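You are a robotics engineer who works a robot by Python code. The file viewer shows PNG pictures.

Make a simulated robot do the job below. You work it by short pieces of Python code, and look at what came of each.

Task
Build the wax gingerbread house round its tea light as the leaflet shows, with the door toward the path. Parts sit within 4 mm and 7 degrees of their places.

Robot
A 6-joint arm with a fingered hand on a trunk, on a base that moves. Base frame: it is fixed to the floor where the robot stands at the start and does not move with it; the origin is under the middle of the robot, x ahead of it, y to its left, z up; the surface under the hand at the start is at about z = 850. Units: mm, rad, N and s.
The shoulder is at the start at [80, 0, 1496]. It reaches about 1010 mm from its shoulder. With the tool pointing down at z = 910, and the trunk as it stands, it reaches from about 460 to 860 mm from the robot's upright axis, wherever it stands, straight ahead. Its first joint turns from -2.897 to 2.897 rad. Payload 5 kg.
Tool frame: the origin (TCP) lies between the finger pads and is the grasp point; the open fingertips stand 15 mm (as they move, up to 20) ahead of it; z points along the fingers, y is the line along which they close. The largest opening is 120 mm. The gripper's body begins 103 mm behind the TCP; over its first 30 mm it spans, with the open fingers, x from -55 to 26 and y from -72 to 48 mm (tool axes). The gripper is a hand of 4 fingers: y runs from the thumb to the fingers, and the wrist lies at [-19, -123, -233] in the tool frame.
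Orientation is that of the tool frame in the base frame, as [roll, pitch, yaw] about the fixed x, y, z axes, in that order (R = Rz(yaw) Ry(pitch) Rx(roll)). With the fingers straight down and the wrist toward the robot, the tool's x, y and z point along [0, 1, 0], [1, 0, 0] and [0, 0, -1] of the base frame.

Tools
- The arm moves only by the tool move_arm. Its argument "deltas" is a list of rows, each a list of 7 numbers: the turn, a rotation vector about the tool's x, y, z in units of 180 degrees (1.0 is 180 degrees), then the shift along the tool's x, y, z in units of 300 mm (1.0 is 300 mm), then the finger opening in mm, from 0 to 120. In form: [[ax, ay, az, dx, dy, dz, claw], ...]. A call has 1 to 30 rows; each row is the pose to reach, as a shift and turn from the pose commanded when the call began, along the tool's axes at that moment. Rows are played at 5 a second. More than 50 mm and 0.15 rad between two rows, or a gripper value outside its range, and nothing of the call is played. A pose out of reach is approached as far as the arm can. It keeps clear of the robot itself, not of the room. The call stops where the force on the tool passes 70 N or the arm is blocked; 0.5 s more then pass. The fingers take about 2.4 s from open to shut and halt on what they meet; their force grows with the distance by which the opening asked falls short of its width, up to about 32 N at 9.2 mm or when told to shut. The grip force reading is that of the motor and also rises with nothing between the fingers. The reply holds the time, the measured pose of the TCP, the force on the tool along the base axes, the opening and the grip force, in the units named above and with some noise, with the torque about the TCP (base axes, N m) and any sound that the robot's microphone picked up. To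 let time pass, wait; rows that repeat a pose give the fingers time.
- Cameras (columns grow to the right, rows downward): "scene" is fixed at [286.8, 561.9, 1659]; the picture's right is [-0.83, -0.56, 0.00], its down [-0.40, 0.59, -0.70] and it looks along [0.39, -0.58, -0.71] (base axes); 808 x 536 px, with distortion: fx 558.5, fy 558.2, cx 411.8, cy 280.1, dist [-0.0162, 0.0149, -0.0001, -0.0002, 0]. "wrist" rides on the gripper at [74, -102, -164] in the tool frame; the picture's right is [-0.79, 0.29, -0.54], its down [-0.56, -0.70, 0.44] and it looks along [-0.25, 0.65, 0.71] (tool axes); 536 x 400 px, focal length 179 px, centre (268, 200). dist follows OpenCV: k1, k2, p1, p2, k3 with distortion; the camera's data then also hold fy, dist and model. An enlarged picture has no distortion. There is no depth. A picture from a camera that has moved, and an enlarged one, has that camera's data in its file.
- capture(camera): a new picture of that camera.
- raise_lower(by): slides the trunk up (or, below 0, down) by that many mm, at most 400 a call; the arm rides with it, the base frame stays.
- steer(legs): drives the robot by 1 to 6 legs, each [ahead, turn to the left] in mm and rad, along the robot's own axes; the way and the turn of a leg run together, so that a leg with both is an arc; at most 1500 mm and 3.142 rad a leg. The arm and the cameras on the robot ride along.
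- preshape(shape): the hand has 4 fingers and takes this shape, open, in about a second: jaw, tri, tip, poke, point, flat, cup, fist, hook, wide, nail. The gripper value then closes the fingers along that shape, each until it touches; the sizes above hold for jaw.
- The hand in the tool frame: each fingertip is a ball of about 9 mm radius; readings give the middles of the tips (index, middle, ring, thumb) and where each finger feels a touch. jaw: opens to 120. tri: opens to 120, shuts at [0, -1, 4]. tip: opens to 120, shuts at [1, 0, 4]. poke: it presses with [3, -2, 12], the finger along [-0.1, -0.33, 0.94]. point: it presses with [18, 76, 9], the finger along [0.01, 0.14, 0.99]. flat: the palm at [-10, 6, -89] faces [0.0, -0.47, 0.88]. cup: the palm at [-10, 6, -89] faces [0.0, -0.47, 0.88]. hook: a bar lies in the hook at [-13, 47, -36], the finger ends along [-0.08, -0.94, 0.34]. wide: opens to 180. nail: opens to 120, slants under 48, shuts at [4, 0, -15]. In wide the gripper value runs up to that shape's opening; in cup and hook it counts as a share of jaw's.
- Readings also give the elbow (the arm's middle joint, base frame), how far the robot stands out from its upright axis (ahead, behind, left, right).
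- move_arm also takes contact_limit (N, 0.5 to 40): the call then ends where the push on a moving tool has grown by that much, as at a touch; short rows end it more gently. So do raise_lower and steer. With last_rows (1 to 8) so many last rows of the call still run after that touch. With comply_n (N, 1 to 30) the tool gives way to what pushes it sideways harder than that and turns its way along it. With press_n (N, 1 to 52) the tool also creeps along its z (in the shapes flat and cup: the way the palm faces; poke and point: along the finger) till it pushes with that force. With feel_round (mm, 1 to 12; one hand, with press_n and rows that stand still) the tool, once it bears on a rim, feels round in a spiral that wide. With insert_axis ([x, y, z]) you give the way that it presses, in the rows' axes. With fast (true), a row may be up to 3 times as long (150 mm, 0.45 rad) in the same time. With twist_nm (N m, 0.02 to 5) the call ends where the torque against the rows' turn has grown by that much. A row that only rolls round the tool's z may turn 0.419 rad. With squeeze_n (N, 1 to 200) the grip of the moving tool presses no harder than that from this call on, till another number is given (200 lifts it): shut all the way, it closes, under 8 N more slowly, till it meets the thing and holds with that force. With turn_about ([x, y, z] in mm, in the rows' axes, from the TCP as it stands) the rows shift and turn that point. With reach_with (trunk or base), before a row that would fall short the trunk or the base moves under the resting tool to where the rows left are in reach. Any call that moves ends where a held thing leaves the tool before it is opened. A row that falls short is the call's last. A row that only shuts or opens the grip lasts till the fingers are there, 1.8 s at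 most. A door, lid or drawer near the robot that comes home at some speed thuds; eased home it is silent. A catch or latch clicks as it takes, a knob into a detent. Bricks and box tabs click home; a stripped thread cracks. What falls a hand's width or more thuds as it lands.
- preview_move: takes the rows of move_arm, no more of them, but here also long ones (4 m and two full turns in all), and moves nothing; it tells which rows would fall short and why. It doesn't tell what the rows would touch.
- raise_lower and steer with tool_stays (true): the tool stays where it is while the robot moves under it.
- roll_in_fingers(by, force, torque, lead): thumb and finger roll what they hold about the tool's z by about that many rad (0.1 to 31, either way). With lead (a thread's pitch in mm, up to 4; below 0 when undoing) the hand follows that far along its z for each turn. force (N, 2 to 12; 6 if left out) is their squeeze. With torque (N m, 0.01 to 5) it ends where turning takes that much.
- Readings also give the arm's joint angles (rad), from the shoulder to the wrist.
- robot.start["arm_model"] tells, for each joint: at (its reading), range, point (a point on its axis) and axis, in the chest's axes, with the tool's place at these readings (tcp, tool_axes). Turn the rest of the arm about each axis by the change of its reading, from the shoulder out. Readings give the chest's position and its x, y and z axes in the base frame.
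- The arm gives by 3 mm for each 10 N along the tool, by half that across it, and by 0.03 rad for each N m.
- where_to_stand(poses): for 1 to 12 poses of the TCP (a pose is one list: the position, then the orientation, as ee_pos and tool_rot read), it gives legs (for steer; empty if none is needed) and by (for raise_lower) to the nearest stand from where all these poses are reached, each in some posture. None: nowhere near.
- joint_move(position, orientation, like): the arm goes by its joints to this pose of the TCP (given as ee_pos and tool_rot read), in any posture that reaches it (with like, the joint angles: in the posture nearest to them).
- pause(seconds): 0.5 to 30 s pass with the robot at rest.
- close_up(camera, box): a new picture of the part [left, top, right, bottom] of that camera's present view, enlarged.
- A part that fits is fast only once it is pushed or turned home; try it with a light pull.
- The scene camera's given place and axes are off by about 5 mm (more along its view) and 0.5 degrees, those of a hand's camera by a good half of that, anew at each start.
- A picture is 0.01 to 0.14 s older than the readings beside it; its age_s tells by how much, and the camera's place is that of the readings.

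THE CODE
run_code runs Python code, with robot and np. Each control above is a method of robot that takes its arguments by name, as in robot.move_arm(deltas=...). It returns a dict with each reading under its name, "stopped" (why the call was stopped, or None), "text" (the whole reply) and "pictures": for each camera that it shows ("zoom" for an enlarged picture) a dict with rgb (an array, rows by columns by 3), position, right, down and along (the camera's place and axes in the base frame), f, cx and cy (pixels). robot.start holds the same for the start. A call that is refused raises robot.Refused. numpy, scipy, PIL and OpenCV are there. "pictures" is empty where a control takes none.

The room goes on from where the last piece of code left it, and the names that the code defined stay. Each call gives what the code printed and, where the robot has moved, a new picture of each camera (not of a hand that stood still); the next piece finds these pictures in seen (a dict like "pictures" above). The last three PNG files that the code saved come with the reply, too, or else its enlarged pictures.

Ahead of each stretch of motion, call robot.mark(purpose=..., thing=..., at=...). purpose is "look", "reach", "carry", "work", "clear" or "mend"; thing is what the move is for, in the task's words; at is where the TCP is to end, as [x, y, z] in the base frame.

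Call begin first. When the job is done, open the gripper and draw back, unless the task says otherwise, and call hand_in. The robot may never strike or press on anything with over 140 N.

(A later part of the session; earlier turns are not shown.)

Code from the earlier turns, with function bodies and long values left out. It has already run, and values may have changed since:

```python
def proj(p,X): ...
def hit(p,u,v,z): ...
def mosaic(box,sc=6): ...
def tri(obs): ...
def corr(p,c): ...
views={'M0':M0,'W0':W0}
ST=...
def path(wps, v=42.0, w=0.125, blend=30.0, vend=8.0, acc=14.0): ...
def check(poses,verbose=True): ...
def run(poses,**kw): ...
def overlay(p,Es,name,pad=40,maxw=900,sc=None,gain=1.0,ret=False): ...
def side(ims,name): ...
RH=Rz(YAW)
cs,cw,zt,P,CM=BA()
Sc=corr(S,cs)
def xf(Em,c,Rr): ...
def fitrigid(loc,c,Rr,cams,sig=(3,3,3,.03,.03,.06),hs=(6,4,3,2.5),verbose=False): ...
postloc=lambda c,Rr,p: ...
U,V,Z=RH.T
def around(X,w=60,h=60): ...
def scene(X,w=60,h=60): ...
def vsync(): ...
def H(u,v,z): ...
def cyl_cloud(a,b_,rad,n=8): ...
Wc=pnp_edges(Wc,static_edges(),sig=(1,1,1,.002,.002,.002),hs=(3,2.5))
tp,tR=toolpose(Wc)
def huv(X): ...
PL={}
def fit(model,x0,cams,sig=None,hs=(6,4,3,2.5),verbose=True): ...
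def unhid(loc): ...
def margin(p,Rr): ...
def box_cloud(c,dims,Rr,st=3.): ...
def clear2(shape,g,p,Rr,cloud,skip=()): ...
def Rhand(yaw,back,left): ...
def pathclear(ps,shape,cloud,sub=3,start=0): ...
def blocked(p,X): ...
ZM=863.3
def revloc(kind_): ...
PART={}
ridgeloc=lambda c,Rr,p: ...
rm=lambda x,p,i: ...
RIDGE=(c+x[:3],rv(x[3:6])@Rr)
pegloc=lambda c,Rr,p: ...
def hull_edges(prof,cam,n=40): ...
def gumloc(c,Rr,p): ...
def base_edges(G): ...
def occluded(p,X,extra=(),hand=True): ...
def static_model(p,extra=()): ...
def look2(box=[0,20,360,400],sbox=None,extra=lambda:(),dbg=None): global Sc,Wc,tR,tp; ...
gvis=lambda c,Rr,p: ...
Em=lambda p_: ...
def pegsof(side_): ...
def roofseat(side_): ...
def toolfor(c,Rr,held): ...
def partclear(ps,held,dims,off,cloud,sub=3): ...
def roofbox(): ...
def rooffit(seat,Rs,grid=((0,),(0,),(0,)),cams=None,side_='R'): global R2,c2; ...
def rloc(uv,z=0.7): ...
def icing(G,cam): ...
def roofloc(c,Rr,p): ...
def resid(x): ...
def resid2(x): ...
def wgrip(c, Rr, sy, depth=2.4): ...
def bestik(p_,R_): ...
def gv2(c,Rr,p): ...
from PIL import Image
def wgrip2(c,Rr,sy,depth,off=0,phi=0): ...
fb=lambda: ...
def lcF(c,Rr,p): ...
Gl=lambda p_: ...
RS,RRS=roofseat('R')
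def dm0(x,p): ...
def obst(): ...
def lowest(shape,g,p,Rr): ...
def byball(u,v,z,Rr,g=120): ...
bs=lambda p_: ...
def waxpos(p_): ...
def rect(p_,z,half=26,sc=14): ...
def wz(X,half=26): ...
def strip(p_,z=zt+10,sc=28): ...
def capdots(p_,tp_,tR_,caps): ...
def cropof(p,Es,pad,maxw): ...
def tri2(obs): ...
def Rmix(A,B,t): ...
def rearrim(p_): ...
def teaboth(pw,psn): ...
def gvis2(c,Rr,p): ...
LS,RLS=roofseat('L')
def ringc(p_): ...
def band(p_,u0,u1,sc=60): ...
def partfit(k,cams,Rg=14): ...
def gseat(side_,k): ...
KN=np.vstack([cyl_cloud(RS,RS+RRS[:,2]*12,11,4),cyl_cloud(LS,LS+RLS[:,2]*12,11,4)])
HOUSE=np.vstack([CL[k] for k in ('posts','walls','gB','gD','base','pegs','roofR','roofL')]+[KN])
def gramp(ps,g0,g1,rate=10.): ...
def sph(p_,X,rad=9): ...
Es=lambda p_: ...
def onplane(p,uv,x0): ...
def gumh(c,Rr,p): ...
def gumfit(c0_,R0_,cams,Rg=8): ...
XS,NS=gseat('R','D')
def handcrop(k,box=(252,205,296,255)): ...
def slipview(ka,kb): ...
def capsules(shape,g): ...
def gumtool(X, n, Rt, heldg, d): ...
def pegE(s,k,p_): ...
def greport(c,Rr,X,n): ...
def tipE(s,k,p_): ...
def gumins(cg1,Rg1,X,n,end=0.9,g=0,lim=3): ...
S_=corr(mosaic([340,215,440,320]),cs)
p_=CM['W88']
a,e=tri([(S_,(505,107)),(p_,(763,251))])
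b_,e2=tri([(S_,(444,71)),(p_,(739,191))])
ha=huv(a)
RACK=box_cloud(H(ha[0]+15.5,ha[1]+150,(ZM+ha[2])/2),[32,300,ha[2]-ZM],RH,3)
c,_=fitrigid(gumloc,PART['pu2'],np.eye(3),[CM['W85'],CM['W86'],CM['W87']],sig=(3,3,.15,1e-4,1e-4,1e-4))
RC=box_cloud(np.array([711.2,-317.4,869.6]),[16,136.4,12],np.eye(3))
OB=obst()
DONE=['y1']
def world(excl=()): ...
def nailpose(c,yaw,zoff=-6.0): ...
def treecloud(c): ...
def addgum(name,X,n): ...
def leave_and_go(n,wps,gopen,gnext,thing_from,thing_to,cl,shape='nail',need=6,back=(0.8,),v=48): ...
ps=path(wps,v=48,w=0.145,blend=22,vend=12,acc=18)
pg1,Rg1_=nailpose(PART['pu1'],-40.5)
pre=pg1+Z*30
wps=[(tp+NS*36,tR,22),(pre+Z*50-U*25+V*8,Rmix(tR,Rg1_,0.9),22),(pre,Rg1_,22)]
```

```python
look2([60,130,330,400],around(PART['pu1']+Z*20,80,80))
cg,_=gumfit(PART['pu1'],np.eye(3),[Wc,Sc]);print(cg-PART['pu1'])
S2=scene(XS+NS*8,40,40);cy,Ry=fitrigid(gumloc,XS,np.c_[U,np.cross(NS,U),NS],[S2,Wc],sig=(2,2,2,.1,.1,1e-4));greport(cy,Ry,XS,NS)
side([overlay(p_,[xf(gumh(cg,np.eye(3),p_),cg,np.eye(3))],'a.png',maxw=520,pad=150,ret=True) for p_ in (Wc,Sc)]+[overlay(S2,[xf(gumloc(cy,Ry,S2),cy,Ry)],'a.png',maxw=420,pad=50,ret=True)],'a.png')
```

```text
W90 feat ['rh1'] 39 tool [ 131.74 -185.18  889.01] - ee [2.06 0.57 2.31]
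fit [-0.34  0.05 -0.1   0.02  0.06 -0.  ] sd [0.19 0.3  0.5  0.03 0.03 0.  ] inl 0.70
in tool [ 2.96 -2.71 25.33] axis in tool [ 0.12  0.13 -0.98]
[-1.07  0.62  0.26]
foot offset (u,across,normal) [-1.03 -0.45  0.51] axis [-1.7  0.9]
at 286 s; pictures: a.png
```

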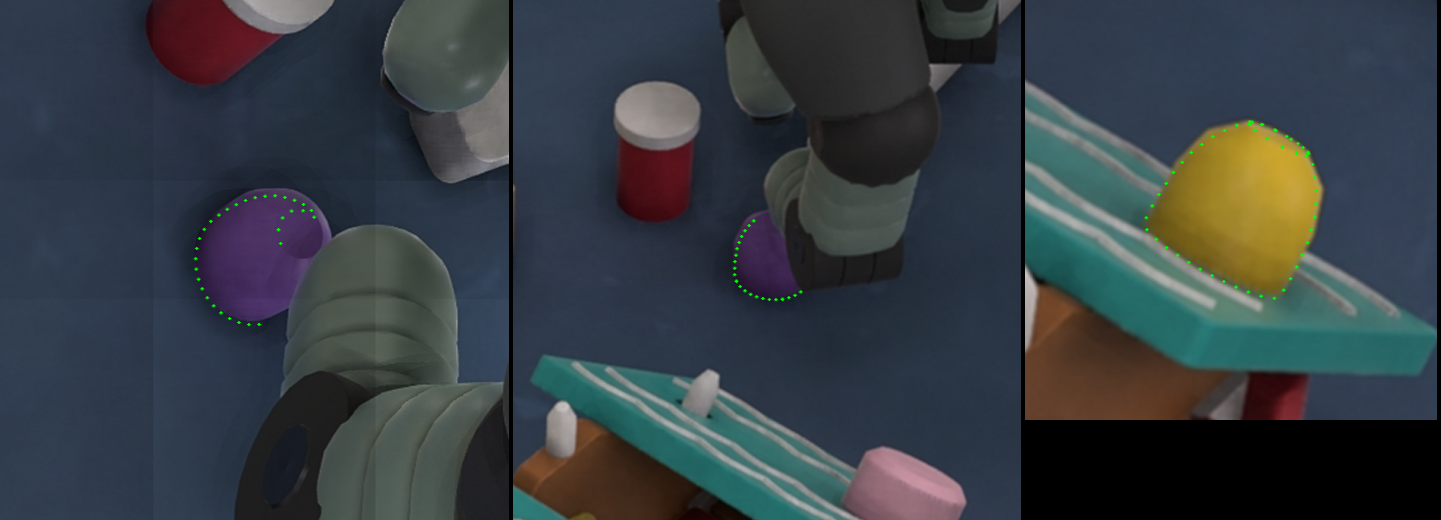

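```python
def seg(a,b_,n=30):
    a=np.array(a,float);b_=np.array(b_,float);d=(b_-a)/np.linalg.norm(b_-a);return np.c_[a+np.linspace(0.04,0.96,n)[:,None]*(b_-a),np.tile(d,(n,1))]
LOCS={'y':gumloc,'p':gumloc,'c':revloc('chim'),'t':revloc('tree'),'s':revloc('snow')}
def rackE(x): return np.vstack([seg(H(x[0],x[3],x[2]),H(x[0]+x[4],x[3]+330,x[2]),60),seg(H(x[1],x[3],x[2]),H(x[1]+x[4],x[3]+330,x[2]),60),seg(H(x[0],x[3],x[2]),H(x[1],x[3],x[2]),10)])
RK=fit(lambda x,p,i:rackE(x)[np.r_[0:22,60:85,120:130]],[183,211,885,-145.5,0],[CM['W88'],CM['W89'],S_],[1,1,1,1,1],hs=(4,3,2))
_sm=static_model
def static_model(p,extra=()):
    Es=[rackE(RK)[60:]]+[xf(LOCS[k[0]](PART[k],np.eye(3),p),PART[k],np.eye(3)) for k in PART if k not in DONE and k[0]!='t']
    Em=np.vstack(Es);Em=Em[(Em[:,:3]-p['position'])@p['along']>40];u=proj(p,Em[:,:3]);Hh_,W_=p['rgb'].shape[:2]
    Em=Em[(u.min(1)>12)&(u[:,0]<W_-12)&(u[:,1]<Hh_-12)];Em=Em[~occluded(p,Em[:,:3],extra)]
    return np.vstack([_sm(p,extra),Em])
look2([0,130,370,400],dbg='dbg.png')
def standfit(k,cams):
    loc=gumh if k[0] in 'yp' else unhid(LOCS[k[0]])
    c,_=fitrigid(loc,PART[k],np.eye(3),cams,sig=(3,3,.15,1e-4,1e-4,1e-4),verbose=True);print(k,c-PART[k],'in tool',(tR.T@(c-tp)).round(2));return c
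cg=standfit('pu1',[Wc])
```

```text
fit [ 181.29  211.47  885.62 -145.41   -0.34] sd [0.24 0.26 0.25 0.14 0.4 ] inl 1.00
Traceback (most recent call last):
  File "code83", line 36, in look2
    Wc,got=localize(name);tp,tR=toolpose(Wc);Em=static_model(Wc,extra())
                                                ~~~~~~~~~~~~^^^^^^^^^^^^
  File "code169", line 11, in static_model
    return np.vstack([_sm(p,extra),Em])
                      ~~~^^^^^^^^^
  File "code83", line 28, in static_model
    Es=[FE[k](P[k]) for k in FE]+[base_edges(BO)]+[xf(pegloc(PEG[k],np.eye(3),p),PEG[k],np.eye(3)) for k in FREEPEG]
                                  ~~~~~~~~~~^^^^
  File "code83", line 15, in base_edges
    z=zt-0.3;return np.vstack([seg(H(G['u0'],-G['v'],z),H(G['u0'],G['v'],z),n=30,trim=.06),seg(H(G['u1'],-G['v'],z),H(G['u1'],G['v'],z),n=30,trim=.06),seg(H(G['u0'],G['v'],z),H(G['u1'],G['v'],z),n=30,trim=.06),seg(H(G['u0'],-G['v'],z),H(G['u1'],-G['v'],z),n=30,trim=.06)])
                               ~~~^^^^^^^^^^^^^^^^^^^^^^^^^^^^^^^^^^^^^^^^^^^^^^^^^^^^^^^^
TypeError: seg() got an unexpected keyword argument 'trim'
at 286 s; pictures: 2541_zoom.png, 2542_zoom.png, 2543_zoom.png
```

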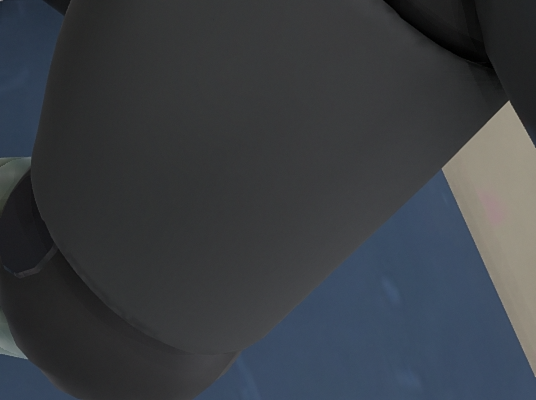

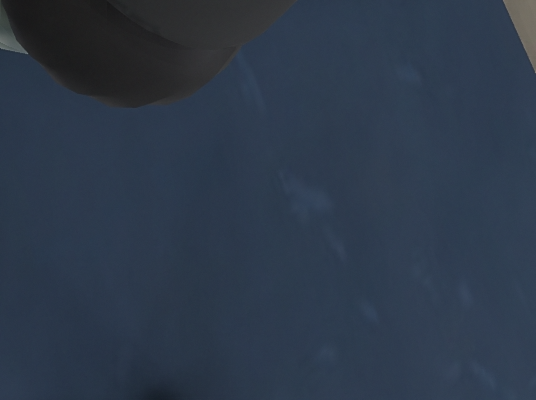

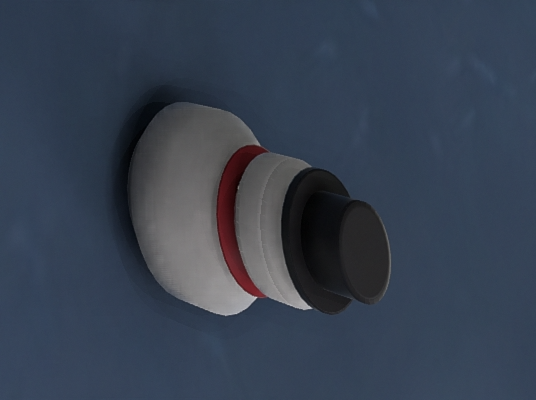

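```python
import linecache,re
src=None
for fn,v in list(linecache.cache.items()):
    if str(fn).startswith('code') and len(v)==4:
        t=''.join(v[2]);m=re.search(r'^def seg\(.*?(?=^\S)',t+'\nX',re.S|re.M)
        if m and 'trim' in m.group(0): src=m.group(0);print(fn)
print(src)
if src: exec(src)
else:
    def seg(a,b_,n=30,trim=0.1):
        a=np.array(a,float);b_=np.array(b_,float);d=(b_-a)/np.linalg.norm(b_-a);return np.c_[a+np.linspace(trim,1-trim,n)[:,None]*(b_-a),np.tile(d,(n,1))]
def rackE(x): return np.vstack([seg(H(x[0],x[3],x[2]),H(x[0]+x[4],x[3]+330,x[2]),n=60,trim=.04),seg(H(x[1],x[3],x[2]),H(x[1]+x[4],x[3]+330,x[2]),n=60,trim=.04),seg(H(x[0],x[3],x[2]),H(x[1],x[3],x[2]),n=10,trim=.06)])
look2([0,130,370,400],dbg='dbg.png')
def standfit(k,cams):
    loc=gumh if k[0] in 'yp' else unhid(LOCS[k[0]])
    c,_=fitrigid(loc,PART[k],np.eye(3),cams,sig=(3,3,.15,1e-4,1e-4,1e-4),verbose=True);print(k,c-PART[k],'in tool',(tR.T@(c-tp)).round(2));return c
cg=standfit('pu1',[Wc])
```

```text
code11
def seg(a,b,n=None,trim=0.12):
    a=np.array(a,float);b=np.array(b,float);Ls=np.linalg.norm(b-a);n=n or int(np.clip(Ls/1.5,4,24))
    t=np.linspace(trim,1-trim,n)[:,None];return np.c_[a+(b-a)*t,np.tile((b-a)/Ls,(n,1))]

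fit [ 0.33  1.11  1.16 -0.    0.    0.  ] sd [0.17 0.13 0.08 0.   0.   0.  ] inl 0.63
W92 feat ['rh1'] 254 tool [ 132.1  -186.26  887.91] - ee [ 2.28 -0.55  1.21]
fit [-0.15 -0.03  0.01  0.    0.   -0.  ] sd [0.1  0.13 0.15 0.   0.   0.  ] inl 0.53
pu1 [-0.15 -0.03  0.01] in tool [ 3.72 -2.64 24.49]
at 286 s; pictures: dbg.png
```

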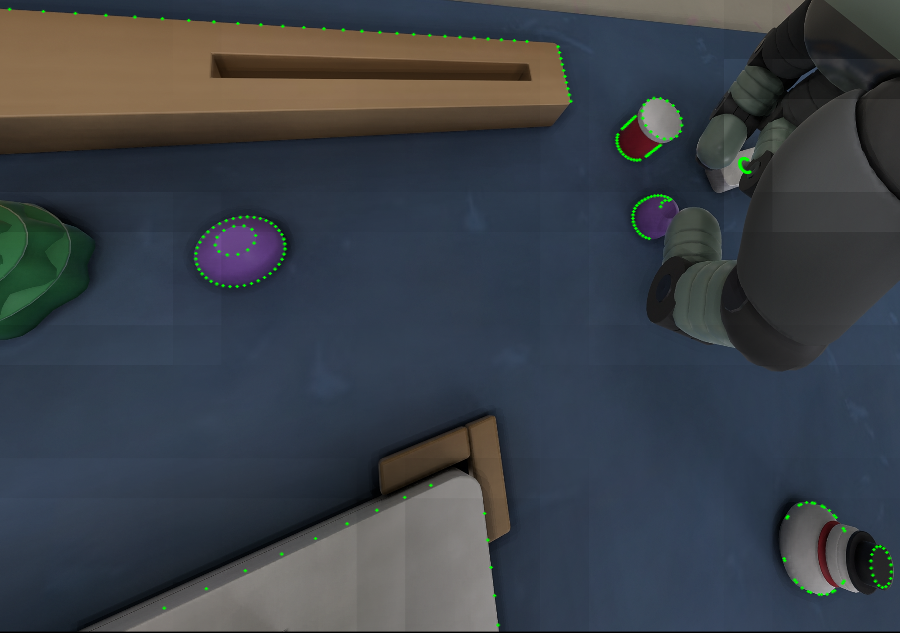

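```python
def down_and_pinch(c,yaw,thing,g=22,sq=2.5,zoff=-6.2):
    p1,R1=nailpose(c,yaw,zoff);vsync();d=(tp-p1)[2];lat=(tp-p1)*[1,1,0]
    robot.mark(purpose='reach',thing=thing,at=p1.tolist())
    return run([(p1+Z*d*f+lat*k,R1,g) for f,k in ((0.72,0.2),(0.33,0),(0.08,0),(0,0))]+[(p1,R1,0)],squeeze_n=sq)
PART['pu1']=cg;r=down_and_pinch(cg,-40.5,'purple gumdrop');print(r['fingertips']);DONE.append('pu1')
look2([0,130,370,400],around(PART['pu1']+Z*12,70,70))
cg0,Rg0=gumfit(PART['pu1'],np.eye(3),[Wc]);print(cg0-PART['pu1'])
side([overlay(p_,[xf(gumh(cg0,Rg0,p_),cg0,Rg0)],'a.png',maxw=620,pad=170,ret=True) for p_ in (Wc,Sc)],'a.png')
```

```text
t 287.9 pos [698.2, -210.8, 856.4] err [-3.2 -0.1 -0.8] [ 0.15  0.06 -0.15] F [0.2, -0.4, 1.5] T [0.01, 0.01, 0.03] open 14.4 gf 2.7 
   | touch: [[6.5, 8.7, -11.4], -, -, [4.2, -9.7, -16.0]]
   | joints allow a turn about the tool's z of: [0.524, -1.222]
[[4.9, 15.8, -15.0], [-11.5, -4.4, -58.2], [-33.2, -7.6, -70.0], [2.2, -17.0, -17.4]]
fit [-0.72 -0.14  0.35 -0.    0.    0.  ] sd [0.16 0.14 0.11 0.   0.   0.  ] inl 0.59
W93 feat [] 175 tool [ 131.2  -185.02  856.79] - ee [ 3.14 -0.01  0.39]
fit [-0.12  0.64  0.98 -0.01  0.    0.  ] sd [0.28 0.88 1.25 0.02 0.02 0.  ] inl 0.46
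in tool [ 4.61 -1.9  -8.89] axis in tool [ 0.02 -0.04 -1.  ]
[0.32 1.44 2.27]
at 288 s; pictures: scene, wrist, a.png
```

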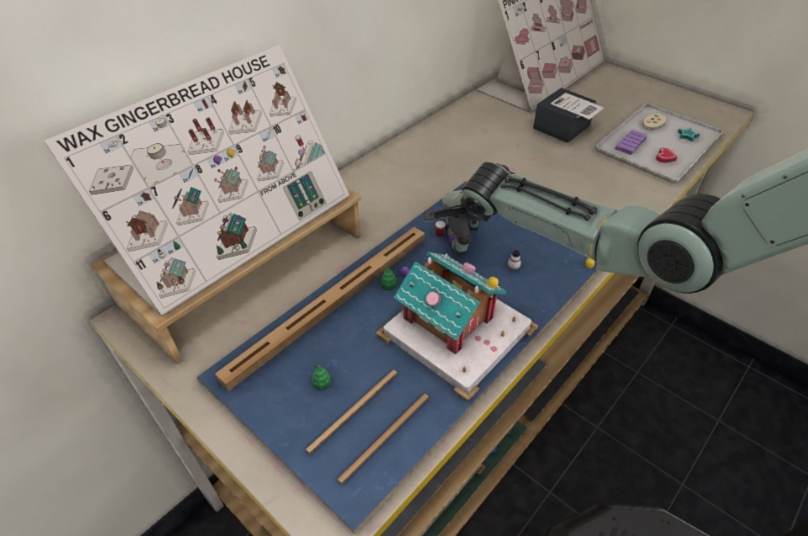

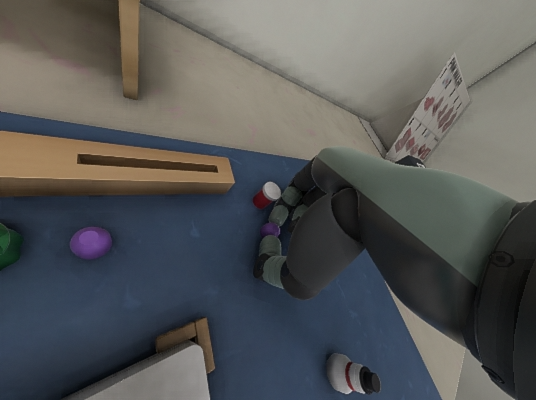

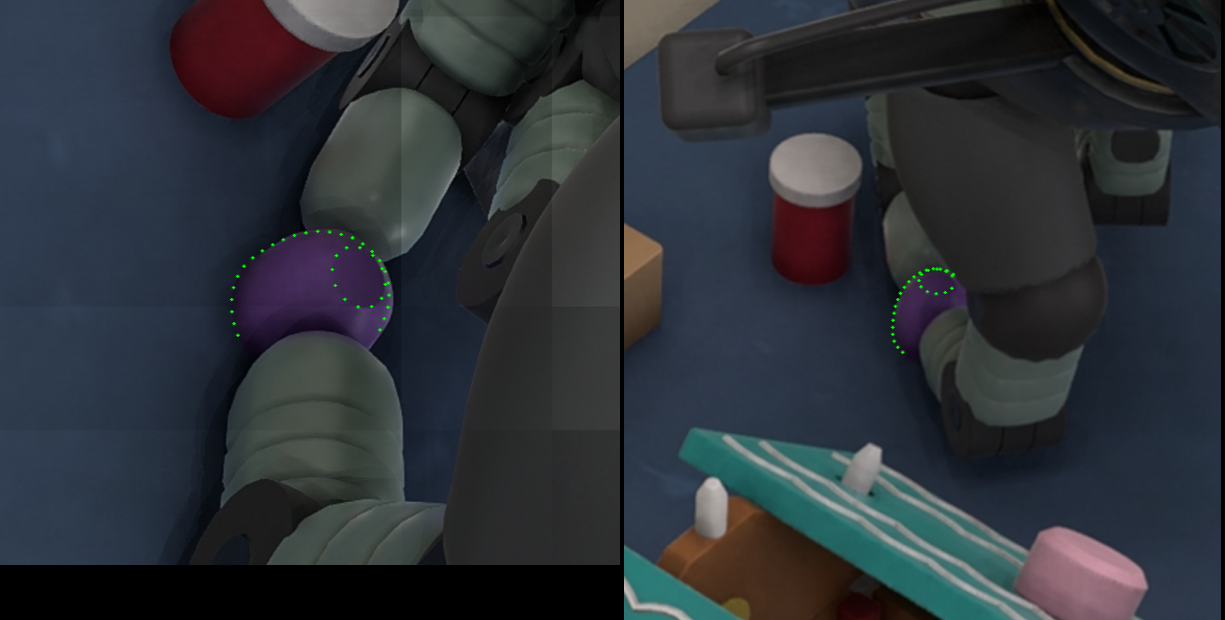

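```python
def purp(p):
    q=dict(p);A=p['rgb'].astype(np.float32);m=np.clip(128+260*(A[...,0]-A[...,1])/(A.sum(2)/3+12),0,255);q['rgb']=np.repeat(m[...,None],3,2).astype(np.uint8);return q
cg0,Rg0=gumfit(PART['pu1'],np.eye(3),[purp(Wc),purp(Sc)],Rg=5);print(cg0-PART['pu1'])
heldg=(np.array([3.8,-0.5,-6.1]),np.diag([1.,-1,-1]))
XS,NS=gseat('R','B')
p_,R_=gumtool(XS,NS,Rhand(-40,0,-40),heldg,0);print(clear2('nail',24,p_,R_,KN))
pp,Rp=gumtool(XS,NS,Rhand(-40,0,-40),heldg,16.5)
vsync()
wps=[(tp+Z*50,tR,0),(pp+NS*26-V*12+U*8,Rmix(tR,Rp,0.95),0),(pp,Rp,0)]
ps=path(wps,v=48,w=0.14,blend=22,vend=10,acc=18);w,q=check(ps)
hc=pathclear([(a,b_,14) for a,b_,g in ps],'nail',world());print(hc)
if w<0.5 and min(hc[2:])>7:
    robot.mark(purpose='carry',thing='purple gumdrop',at=XS.tolist())
    r=run(ps);print(r['fingertips'])
```

```text
fit [ 0.06 -0.14 -0.2   0.   -0.    0.  ] sd [0.19 0.41 0.51 0.02 0.02 0.  ] inl 0.54
in tool [ 3.9  -0.75 -7.19] axis in tool [ 0.06 -0.05 -1.  ]
[0.56 0.11 0.57]
(10.1, 7)
rows 9 ikerr 0.00 maxdq 0.15 margin 0.57 [ 0.34  0.22  0.    1.61  0.32 -1.4   0.67]
[1.6, 10.3, 34.3, 48.2, 46.2, 42.5, 35.2, 19.7, 12.0]
t 290.2 pos [634.5, -66.6, 975.2] err [-1.2  1.4 -1. ] [-0.24  0.24  0.34] F [-0.4, 0.4, -0.9] T [-0.01, -0.01, -0.04] open 12.4 gf 2.6 
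   | touch: [[4.3, 7.5, -13.7], -, -, [4.1, -10.2, -15.1]]
   | joints allow a turn about the tool's z of: [1.396, -1.92]
[[4.9, 14.0, -13.9], [-11.2, -4.9, -60.5], [-32.8, -7.2, -70.8], [2.2, -17.0, -17.4]]
at 290 s; pictures: scene, wrist
```

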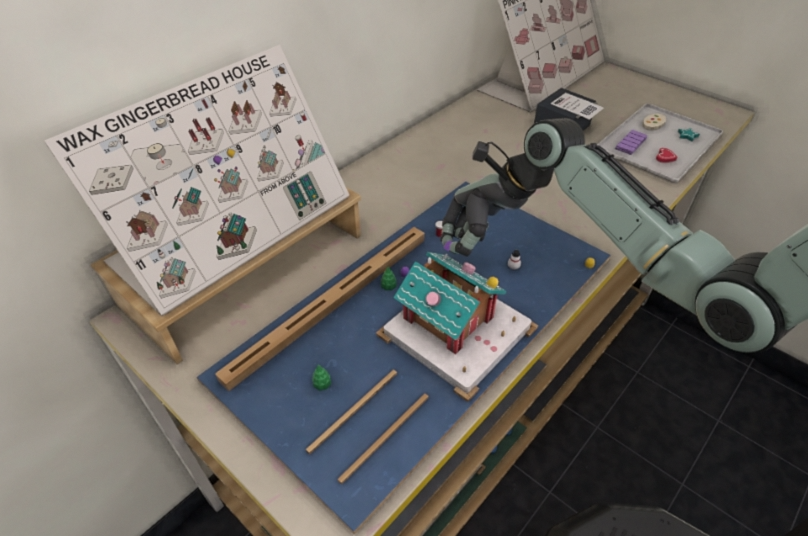

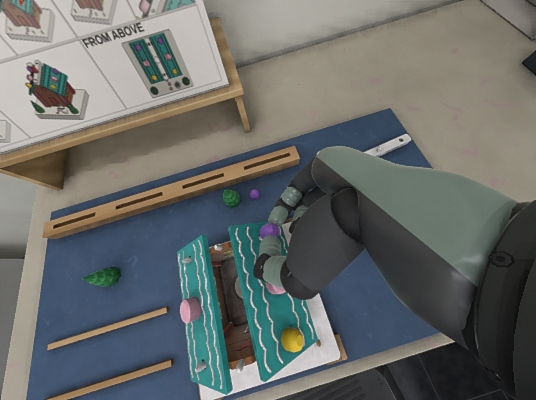

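```python
sbh=around(H(0,-5,965),130,115)
look2([110,110,400,400],sbh,dbg='dbg.png')
cg1,Rg1=gumfit(tp+tR@heldg[0],tR@heldg[1],[purp(Wc),purp(Sc)],Rg=6);greport(cg1,Rg1,XS,NS)
side([overlay(p_,[xf(gumh(cg1,Rg1,p_),cg1,Rg1)]+[f('R','B',p_) for f in (pegE,tipE)],'a.png',maxw=620,pad=90,ret=True) for p_ in (Wc,Sc)],'a.png')
```

```text
fit [-1.77 -1.65  0.08 -0.    0.    0.  ] sd [0.31 0.25 0.09 0.   0.   0.  ] inl 0.83
W94 feat [] 209 tool [ 48.21 -51.03 977.44] - ee [ 1.67 -0.7   2.24]
fit [-0.08  0.03  0.02  0.    0.01  0.  ] sd [0.19 0.17 0.2  0.02 0.03 0.  ] inl 0.55
in tool [ 4.08 -1.36 -6.19] axis in tool [ 0.01  0.03 -1.  ]
foot offset (u,across,normal) [-0.1   2.19 17.01] axis [ 1.6 -0.3]
at 290 s; pictures: dbg.png, a.png
```

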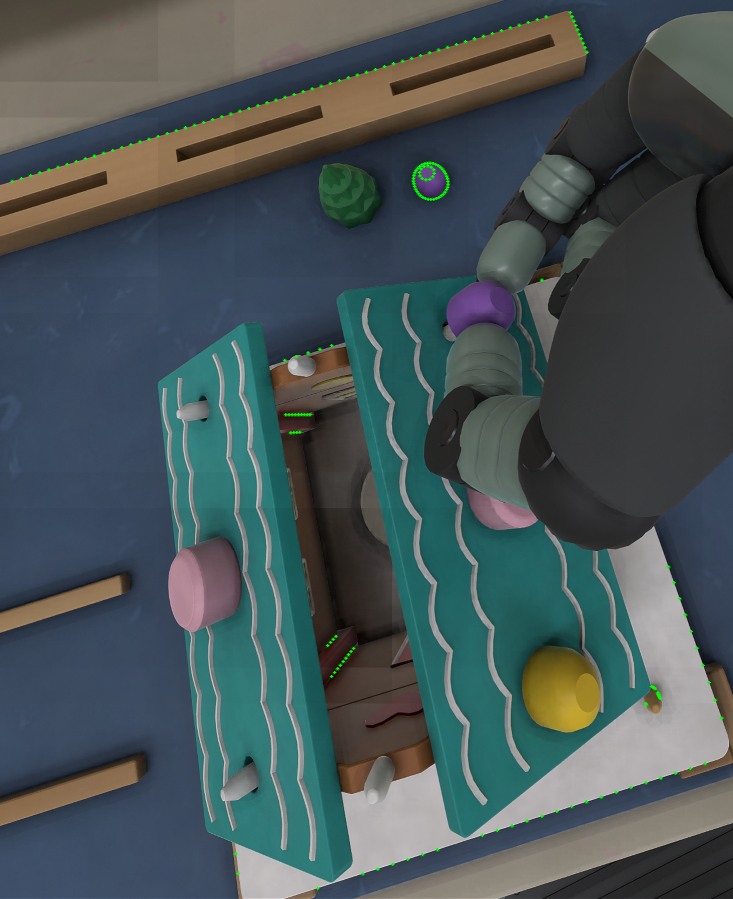

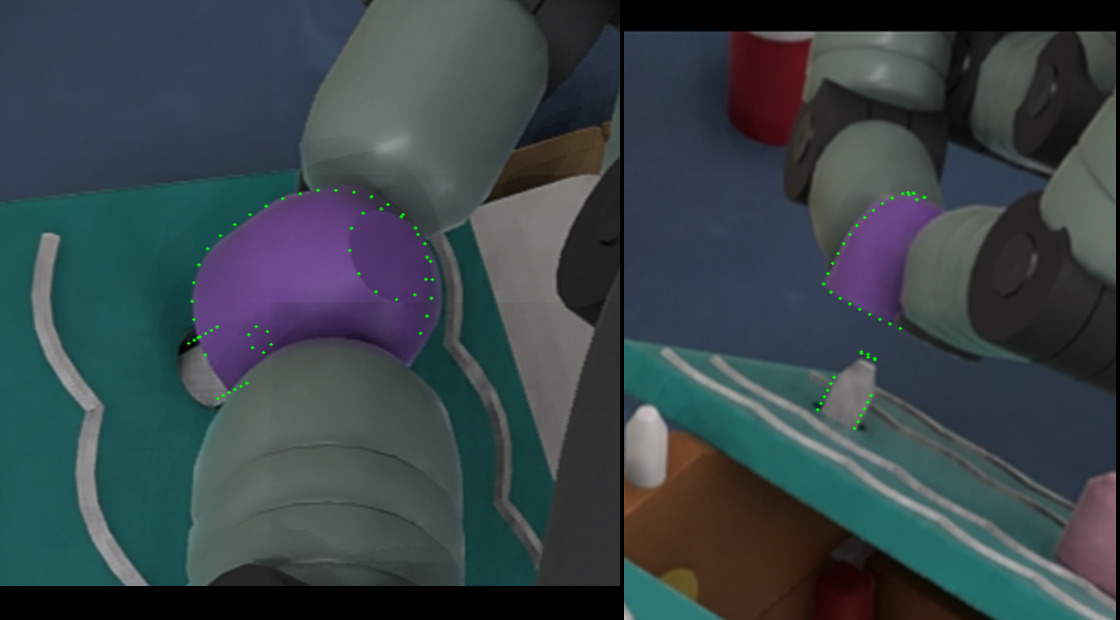

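```python
robot.mark(purpose='carry',thing='purple gumdrop',at=XS.tolist())
r,heldg=gumins(cg1,Rg1,XS,NS,end=0.5)
look2([110,110,400,400],sbh)
cg1,Rg1=gumfit(tp+tR@heldg[0],tR@heldg[1],[purp(Wc),purp(Sc)],Rg=6);greport(cg1,Rg1,XS,NS)
side([overlay(p_,[xf(gumh(cg1,Rg1,p_),cg1,Rg1)],'a.png',maxw=520,pad=90,ret=True) for p_ in (Wc,Sc)],'a.png')
PART['pu2']=standfit('pu2',[purp(CM[k]) for k in ('W92','W93','W94')])
c,_=fitrigid(LOCS['t'],PART['tree1'],np.eye(3),[S_,CM['W94']],sig=(3,3,.15,1e-4,1e-4,1e-4),verbose=True);print('tree1',c-PART['tree1'])
OB['rack']=box_cloud(H((RK[0]+RK[1])/2+0.4,RK[3]+150,(ZM+RK[2])/2),[RK[1]-RK[0]-0.8,300,RK[2]-ZM],RH,2)
cl=world(['pu2']);cl=cl[np.linalg.norm(cl-PART['pu2'],axis=1)<260]
for g in (22,19): print(g,[(y,min(clear2('nail',g,nailpose(PART['pu2'],y)[0]+Z*d,nailpose(PART['pu2'],y)[1],cl) for d in (0,8,15,30,50))) for y in range(-64,-52,2)])
```

```text
t 291.4 pos [635.5, -59.2, 961.2] err [-2.1 -0.7 -2.1] [ 0.36  0.27 -0.17] F [-0.2, -1.4, -0.5] T [0.02, 0.02, 0.03] open 11.3 gf 2.3 
   | touch: [[5.0, 6.7, -12.7], -, -, [4.0, -10.3, -14.8]]
   | joints allow a turn about the tool's z of: [1.92, -1.92]
fit [-0.93 -2.12  0.48 -0.    0.    0.  ] sd [0.31 0.25 0.09 0.   0.   0.  ] inl 0.84
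W95 feat [] 177 tool [ 48.11 -41.69 963.79] - ee [1.76 1.18 2.59]
fit [-0.01 -0.04  0.   -0.01 -0.   -0.  ] sd [0.2  0.17 0.24 0.02 0.03 0.  ] inl 0.55
in tool [ 3.78 -1.03 -5.35] axis in tool [ 0.12  0.01 -0.99]
foot offset (u,across,normal) [-0.28  0.13 -0.25] axis [3.2 4.9]
fit [-0.11 -0.04  0.07  0.    0.   -0.  ] sd [0.04 0.03 0.14 0.   0.   0.  ] inl 0.45
pu2 [-0.11 -0.04  0.07] in tool [ 10.8  116.49  77.58]
fit [-0.04  0.01  0.08 -0.   -0.    0.  ] sd [0.09 0.09 0.13 0.   0.   0.  ] inl 0.65
tree1 [-0.04  0.01  0.08]
22 [(-64, (0.1, 4)), (-62, (1.1, 4)), (-60, (2.1, 4)), (-58, (3.1, 4)), (-56, (2.0, 3)), (-54, (0.9, 3))]
19 [(-64, (0.1, 7)), (-62, (1.3, 7)), (-60, (2.3, 4)), (-58, (3.2, 4)), (-56, (2.8, 3)), (-54, (1.8, 3))]
at 291 s; pictures: scene, wrist, a.png
```

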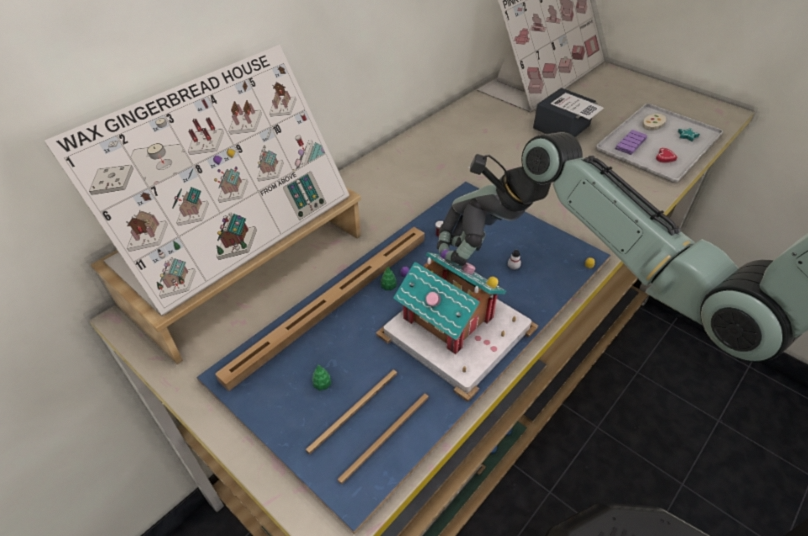

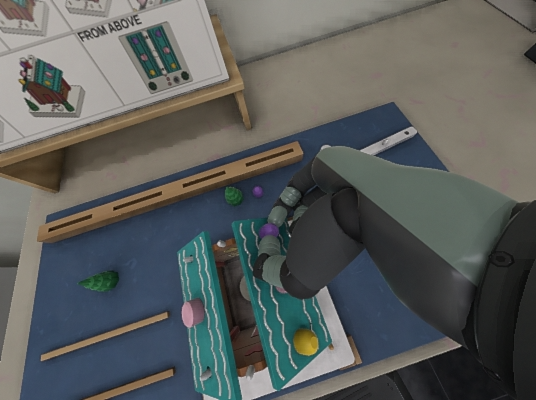

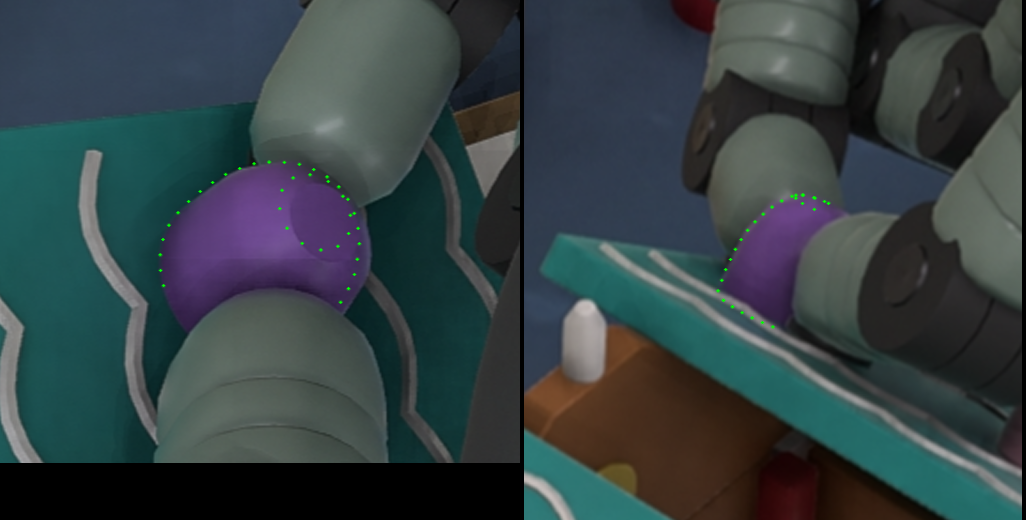

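```python
pg1,Rg1_=nailpose(PART['pu2'],-58);pre=pg1+Z*30
wps=[(tp+NS*34,tR,22),(pre+Z*75-V*10-U*4,Rmix(tR,Rg1_,0.85),22),(pre,Rg1_,22)]
r=leave_and_go(NS,wps,22,21,'purple gumdrop','second purple gumdrop',world(),back=(0,))
addgum('gRB',XS,NS)
```

```text
rows 9 ikerr 0.00 maxdq 0.18 margin 0.60 [-0.05  0.58  0.    0.82 -0.64 -1.21  1.36]
[8.0, 18.2, 18.6, 17.1, 14.8, 20.8, 27.0, 19.2, 12.4]
t 292.9 pos [635.6, -59.2, 961.3] err [-1.7 -1.2 -2.5] [-0.03  0.13  0.19] F [-0.6, -0.1, 0.1] T [0.03, 0.01, 0.02] open 22.7 gf 0.0 
   | mean force: [-0.02, -0.14, 0.04]
   | joints allow a turn about the tool's z of: [1.92, -1.92]
t 295.2 pos [731.2, -77.4, 885.6] err [-0.3 -0.9 -1.8] [-0.16 -0.01  0.22] F [-0.5, 0.4, -0.4] T [-0.02, -0.02, 0.04] open 21.2 gf 0.1 
   | joints allow a turn about the tool's z of: [0.175, -1.92]
[[4.1, 20.4, -14.2], [-10.8, -4.1, -55.4], [-33.4, -7.2, -65.6], [3.0, -21.0, -15.8]]
at 295 s; pictures: scene, wrist
```

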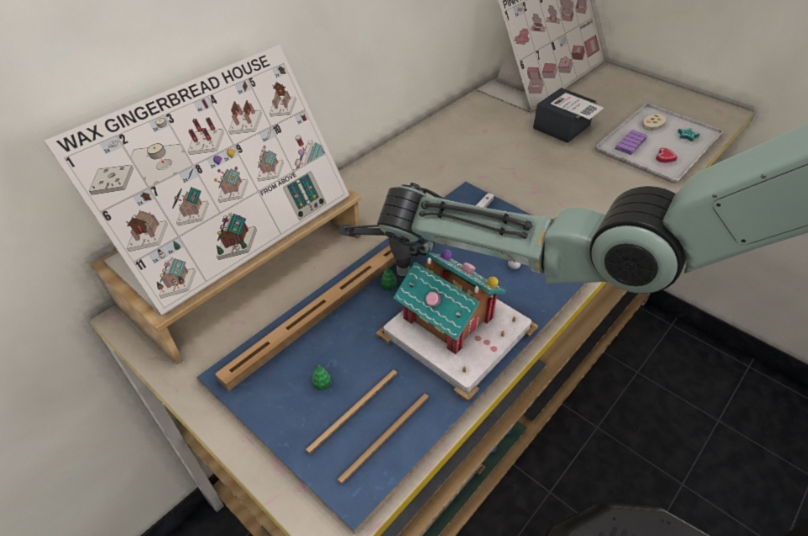

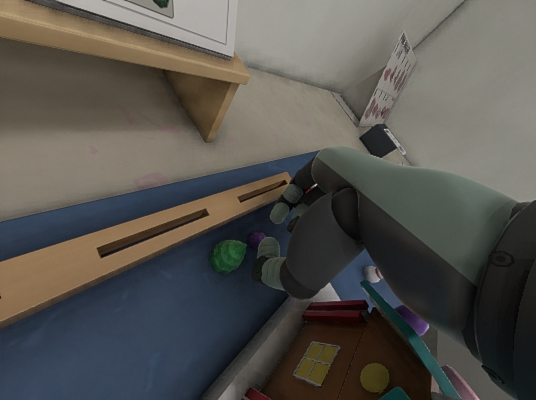

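```python
look2([0,100,400,400],around(PART['pu2']+Z*20,80,80),dbg='dbg.png')
cg=standfit('pu2',[purp(Wc)])
S2=scene(XS+NS*8,40,40);cy,Ry=fitrigid(gumloc,XS,np.c_[U,np.cross(NS,U),NS],[purp(S2)],sig=(1,1,1,.05,.05,1e-4));greport(cy,Ry,XS,NS)
side([overlay(p_,[xf(gumh(cg,np.eye(3),p_),cg,np.eye(3))],'a.png',maxw=520,pad=150,ret=True) for p_ in (Wc,Sc)]+[overlay(S2,[xf(gumloc(cy,Ry,S2),cy,Ry)],'a.png',maxw=420,pad=50,ret=True)],'a.png')
```

```text
fit [-2.42 -0.89  0.97  0.    0.    0.  ] sd [0.41 0.25 0.38 0.   0.   0.  ] inl 0.70
W96 feat [] 137 tool [145.36 -47.73 885.85] - ee [1.75 0.95 0.25]
fit [ 0.01 -0.    0.01  0.    0.   -0.  ] sd [0.09 0.14 0.15 0.   0.   0.  ] inl 0.61
pu2 [ 0.01 -0.    0.01] in tool [ 1.96 -1.65 22.39]
foot offset (u,across,normal) [-0.31 -0.18  0.16] axis [ 0.  -1.2]
at 295 s; pictures: dbg.png, a.png
```

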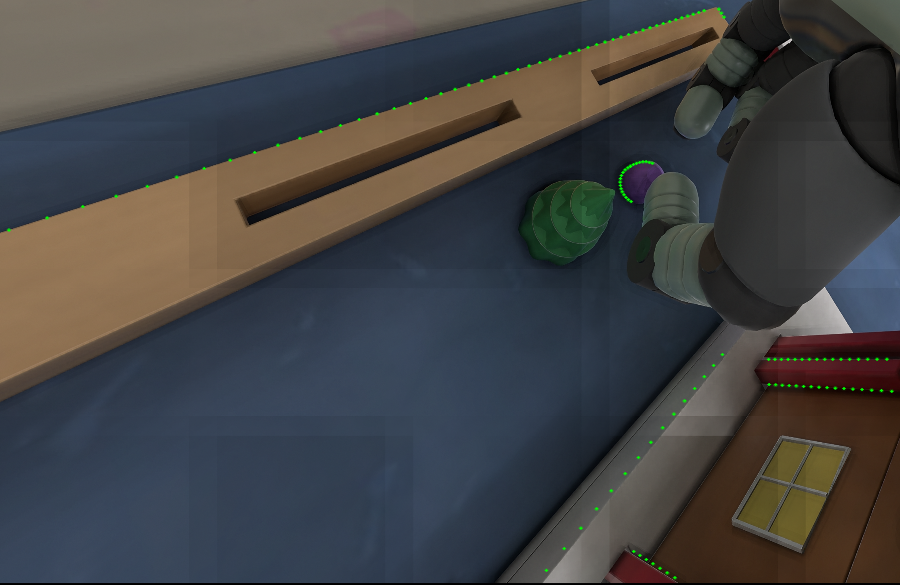

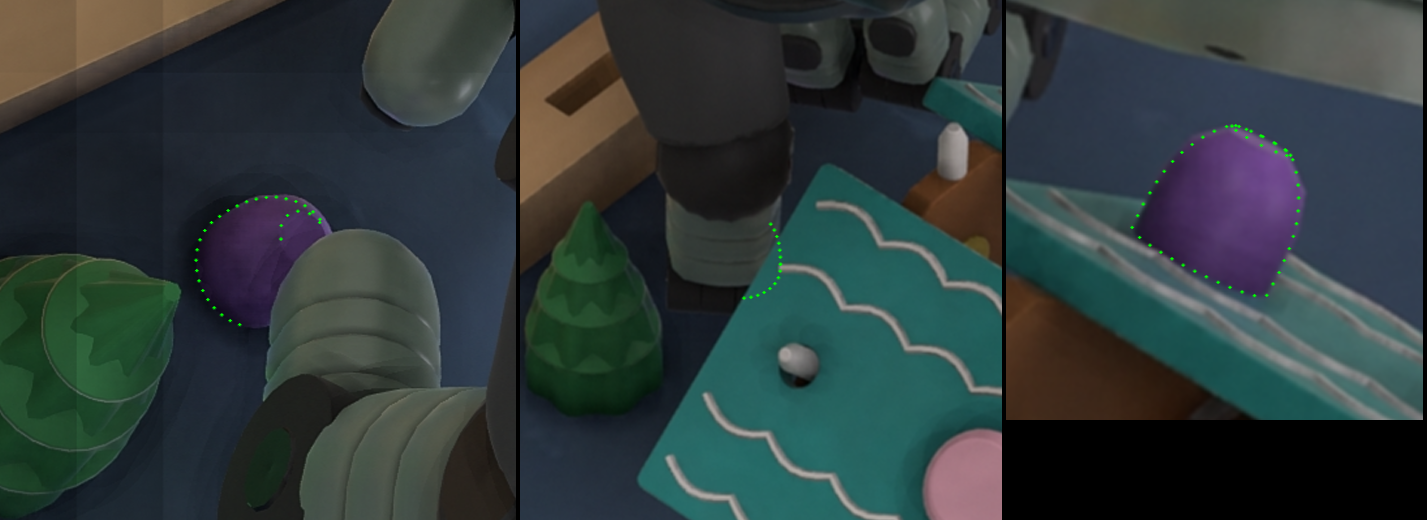

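```python
print(ST['last']['elbow'])
r=down_and_pinch(cg,-58,'second purple gumdrop',g=21,zoff=-6.6);print(r['fingertips']);DONE.append('pu2')
look2([0,100,400,400])
cg0,Rg0=gumfit(PART['pu2'],np.eye(3),[purp(Wc)],Rg=5);print(cg0-PART['pu2'])
side([overlay(Wc,[xf(gumh(cg0,Rg0,Wc),cg0,Rg0)],'a.png',maxw=700,pad=220,ret=True)],'a.png');slipview('W93',list(views)[-1])
```

```text
[336.4, 13.2, 1219.6]
t 297.5 pos [727.7, -75.7, 856.5] err [-3.8  0.8 -0.4] [0.09 0.17 0.16] F [0.5, -0.9, 1.2] T [0.04, 0.01, -0.01] open 12.5 gf 3.0 
   | touch: [[6.3, 7.0, -9.6], -, -, [3.7, -10.1, -15.3]]
   | joints allow a turn about the tool's z of: [0.175, -1.745]
[[4.9, 14.1, -14.9], [-11.7, -4.4, -59.6], [-33.2, -8.2, -69.1], [2.9, -18.0, -16.9]]
fit [-1.56 -2.08 -0.26 -0.    0.    0.  ] sd [0.49 0.3  0.55 0.   0.   0.  ] inl 0.63
W97 feat [] 100 tool [142.4  -45.03 858.86] - ee [2.66 2.3  2.36]
fit [-0.03  0.37  0.61 -0.01  0.01 -0.  ] sd [0.17 1.09 1.44 0.04 0.02 0.  ] inl 0.41
in tool [ 3.66  0.72 -5.47] axis in tool [ 0.01 -0.05 -1.  ]
[-0.08  1.68  0.88]
at 297 s; pictures: scene, wrist, a.png
```

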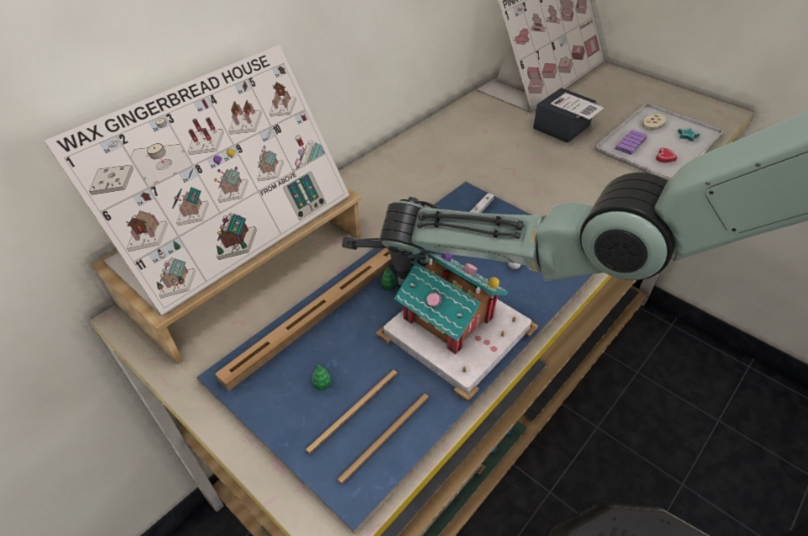

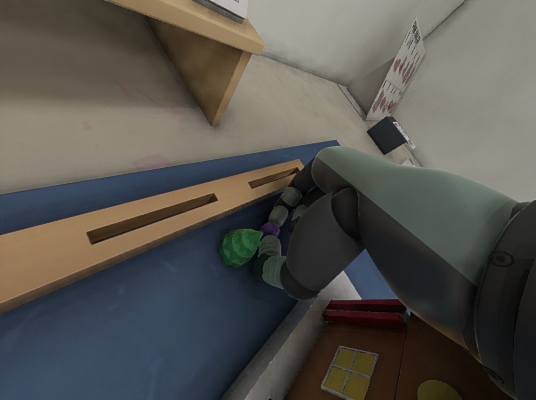

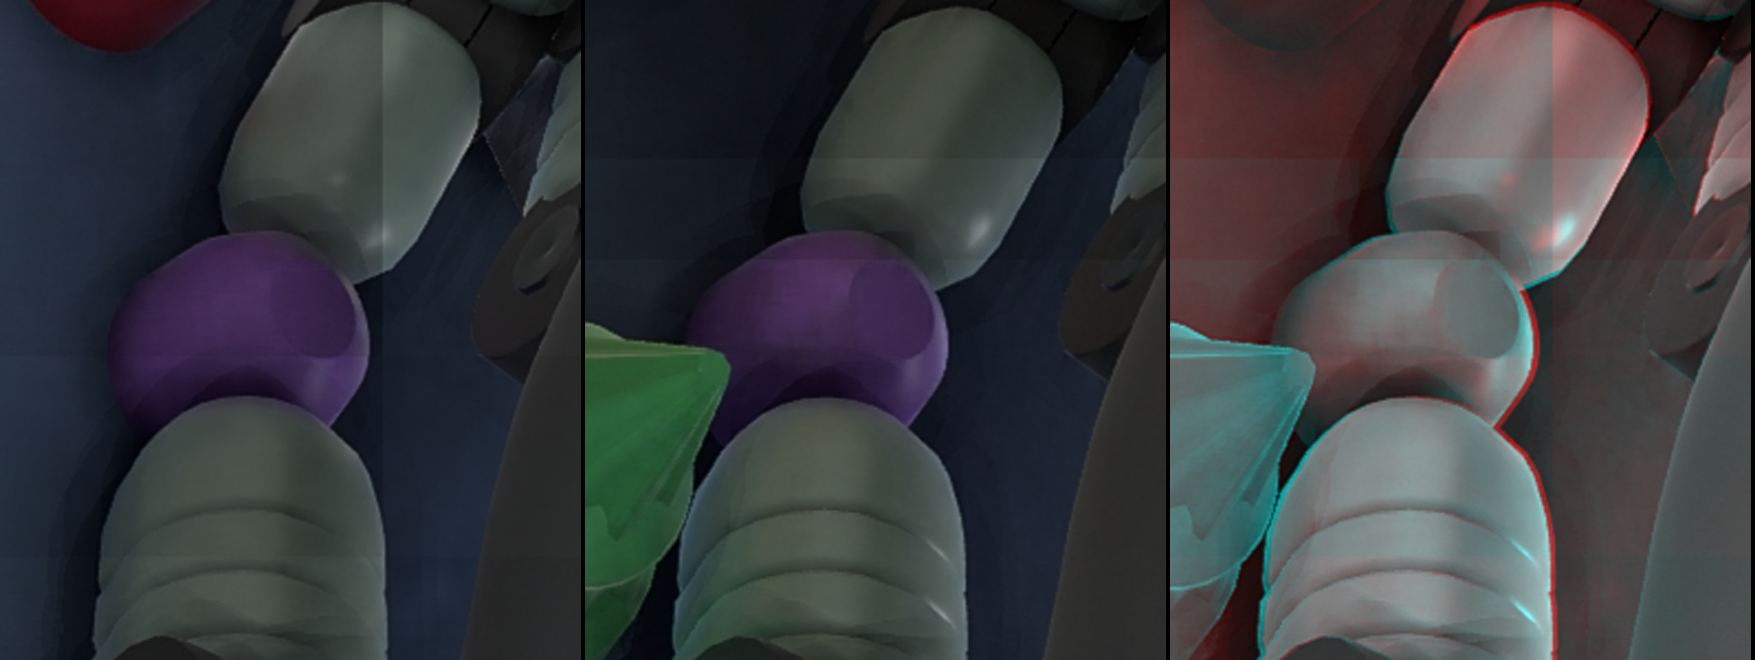

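```python
Sprev=Sc
S3=corr(mosaic([375,215,535,375]),cs)
Er=lambda p_:[xf(roofloc(c_,R_,p_),c_,R_) for c_,R_ in ((LS,RLS),(RS,RRS))]+[xf(postloc(*PL[s],p_),*PL[s]) for s in ('FL','FR')]
overlay(S3,Er(S3),'a.png',maxw=1000,pad=110)
r=robot.capture(camera='wrist');Image.fromarray(r['pictures']['wrist']['rgb']).resize((1072,800),Image.LANCZOS).save('w.png')
print(ST['last']['text'])
```

```text
time_s: 297.5
ee_pos: [727.7, -75.7, 856.5]
tool_rot: [-3.139, 0.002, 0.433]
force: [0.5, -0.9, 1.2]
wrist_torque: [0.04, 0.01, -0.01]
opening: 12.5
grasp_force: 3.0
shape: nail
fingertips: [[4.9, 14.1, -14.9], [-11.7, -4.4, -59.6], [-33.2, -8.2, -69.1], [2.9, -18.0, -16.9]]
touch: [[6.3, 7.0, -9.6], -, -, [3.7, -10.1, -15.3]]
joint angles: [-0.045, 0.628, 0.0, 0.621, -0.679, -1.087, 1.459]
elbow: [349.5, 12.6, 1233.9]
joints allow a turn about the tool's z of: [0.175, -1.745]
trunk travel left (down, up): [-820.0, 20.0]
robot x, y, heading: [-0.6, -2.1, 0.0]
stands out: [774.0, 296.0, 338.0, 338.0]
chest position: [0.9, -0.2, 1540.8]
chest axes: [[1.0, 0.0, 0.0], [0.0, 1.0, 0.0], [0.0, 0.0, 1.0]]
at 297 s; pictures: a.png, w.png
```

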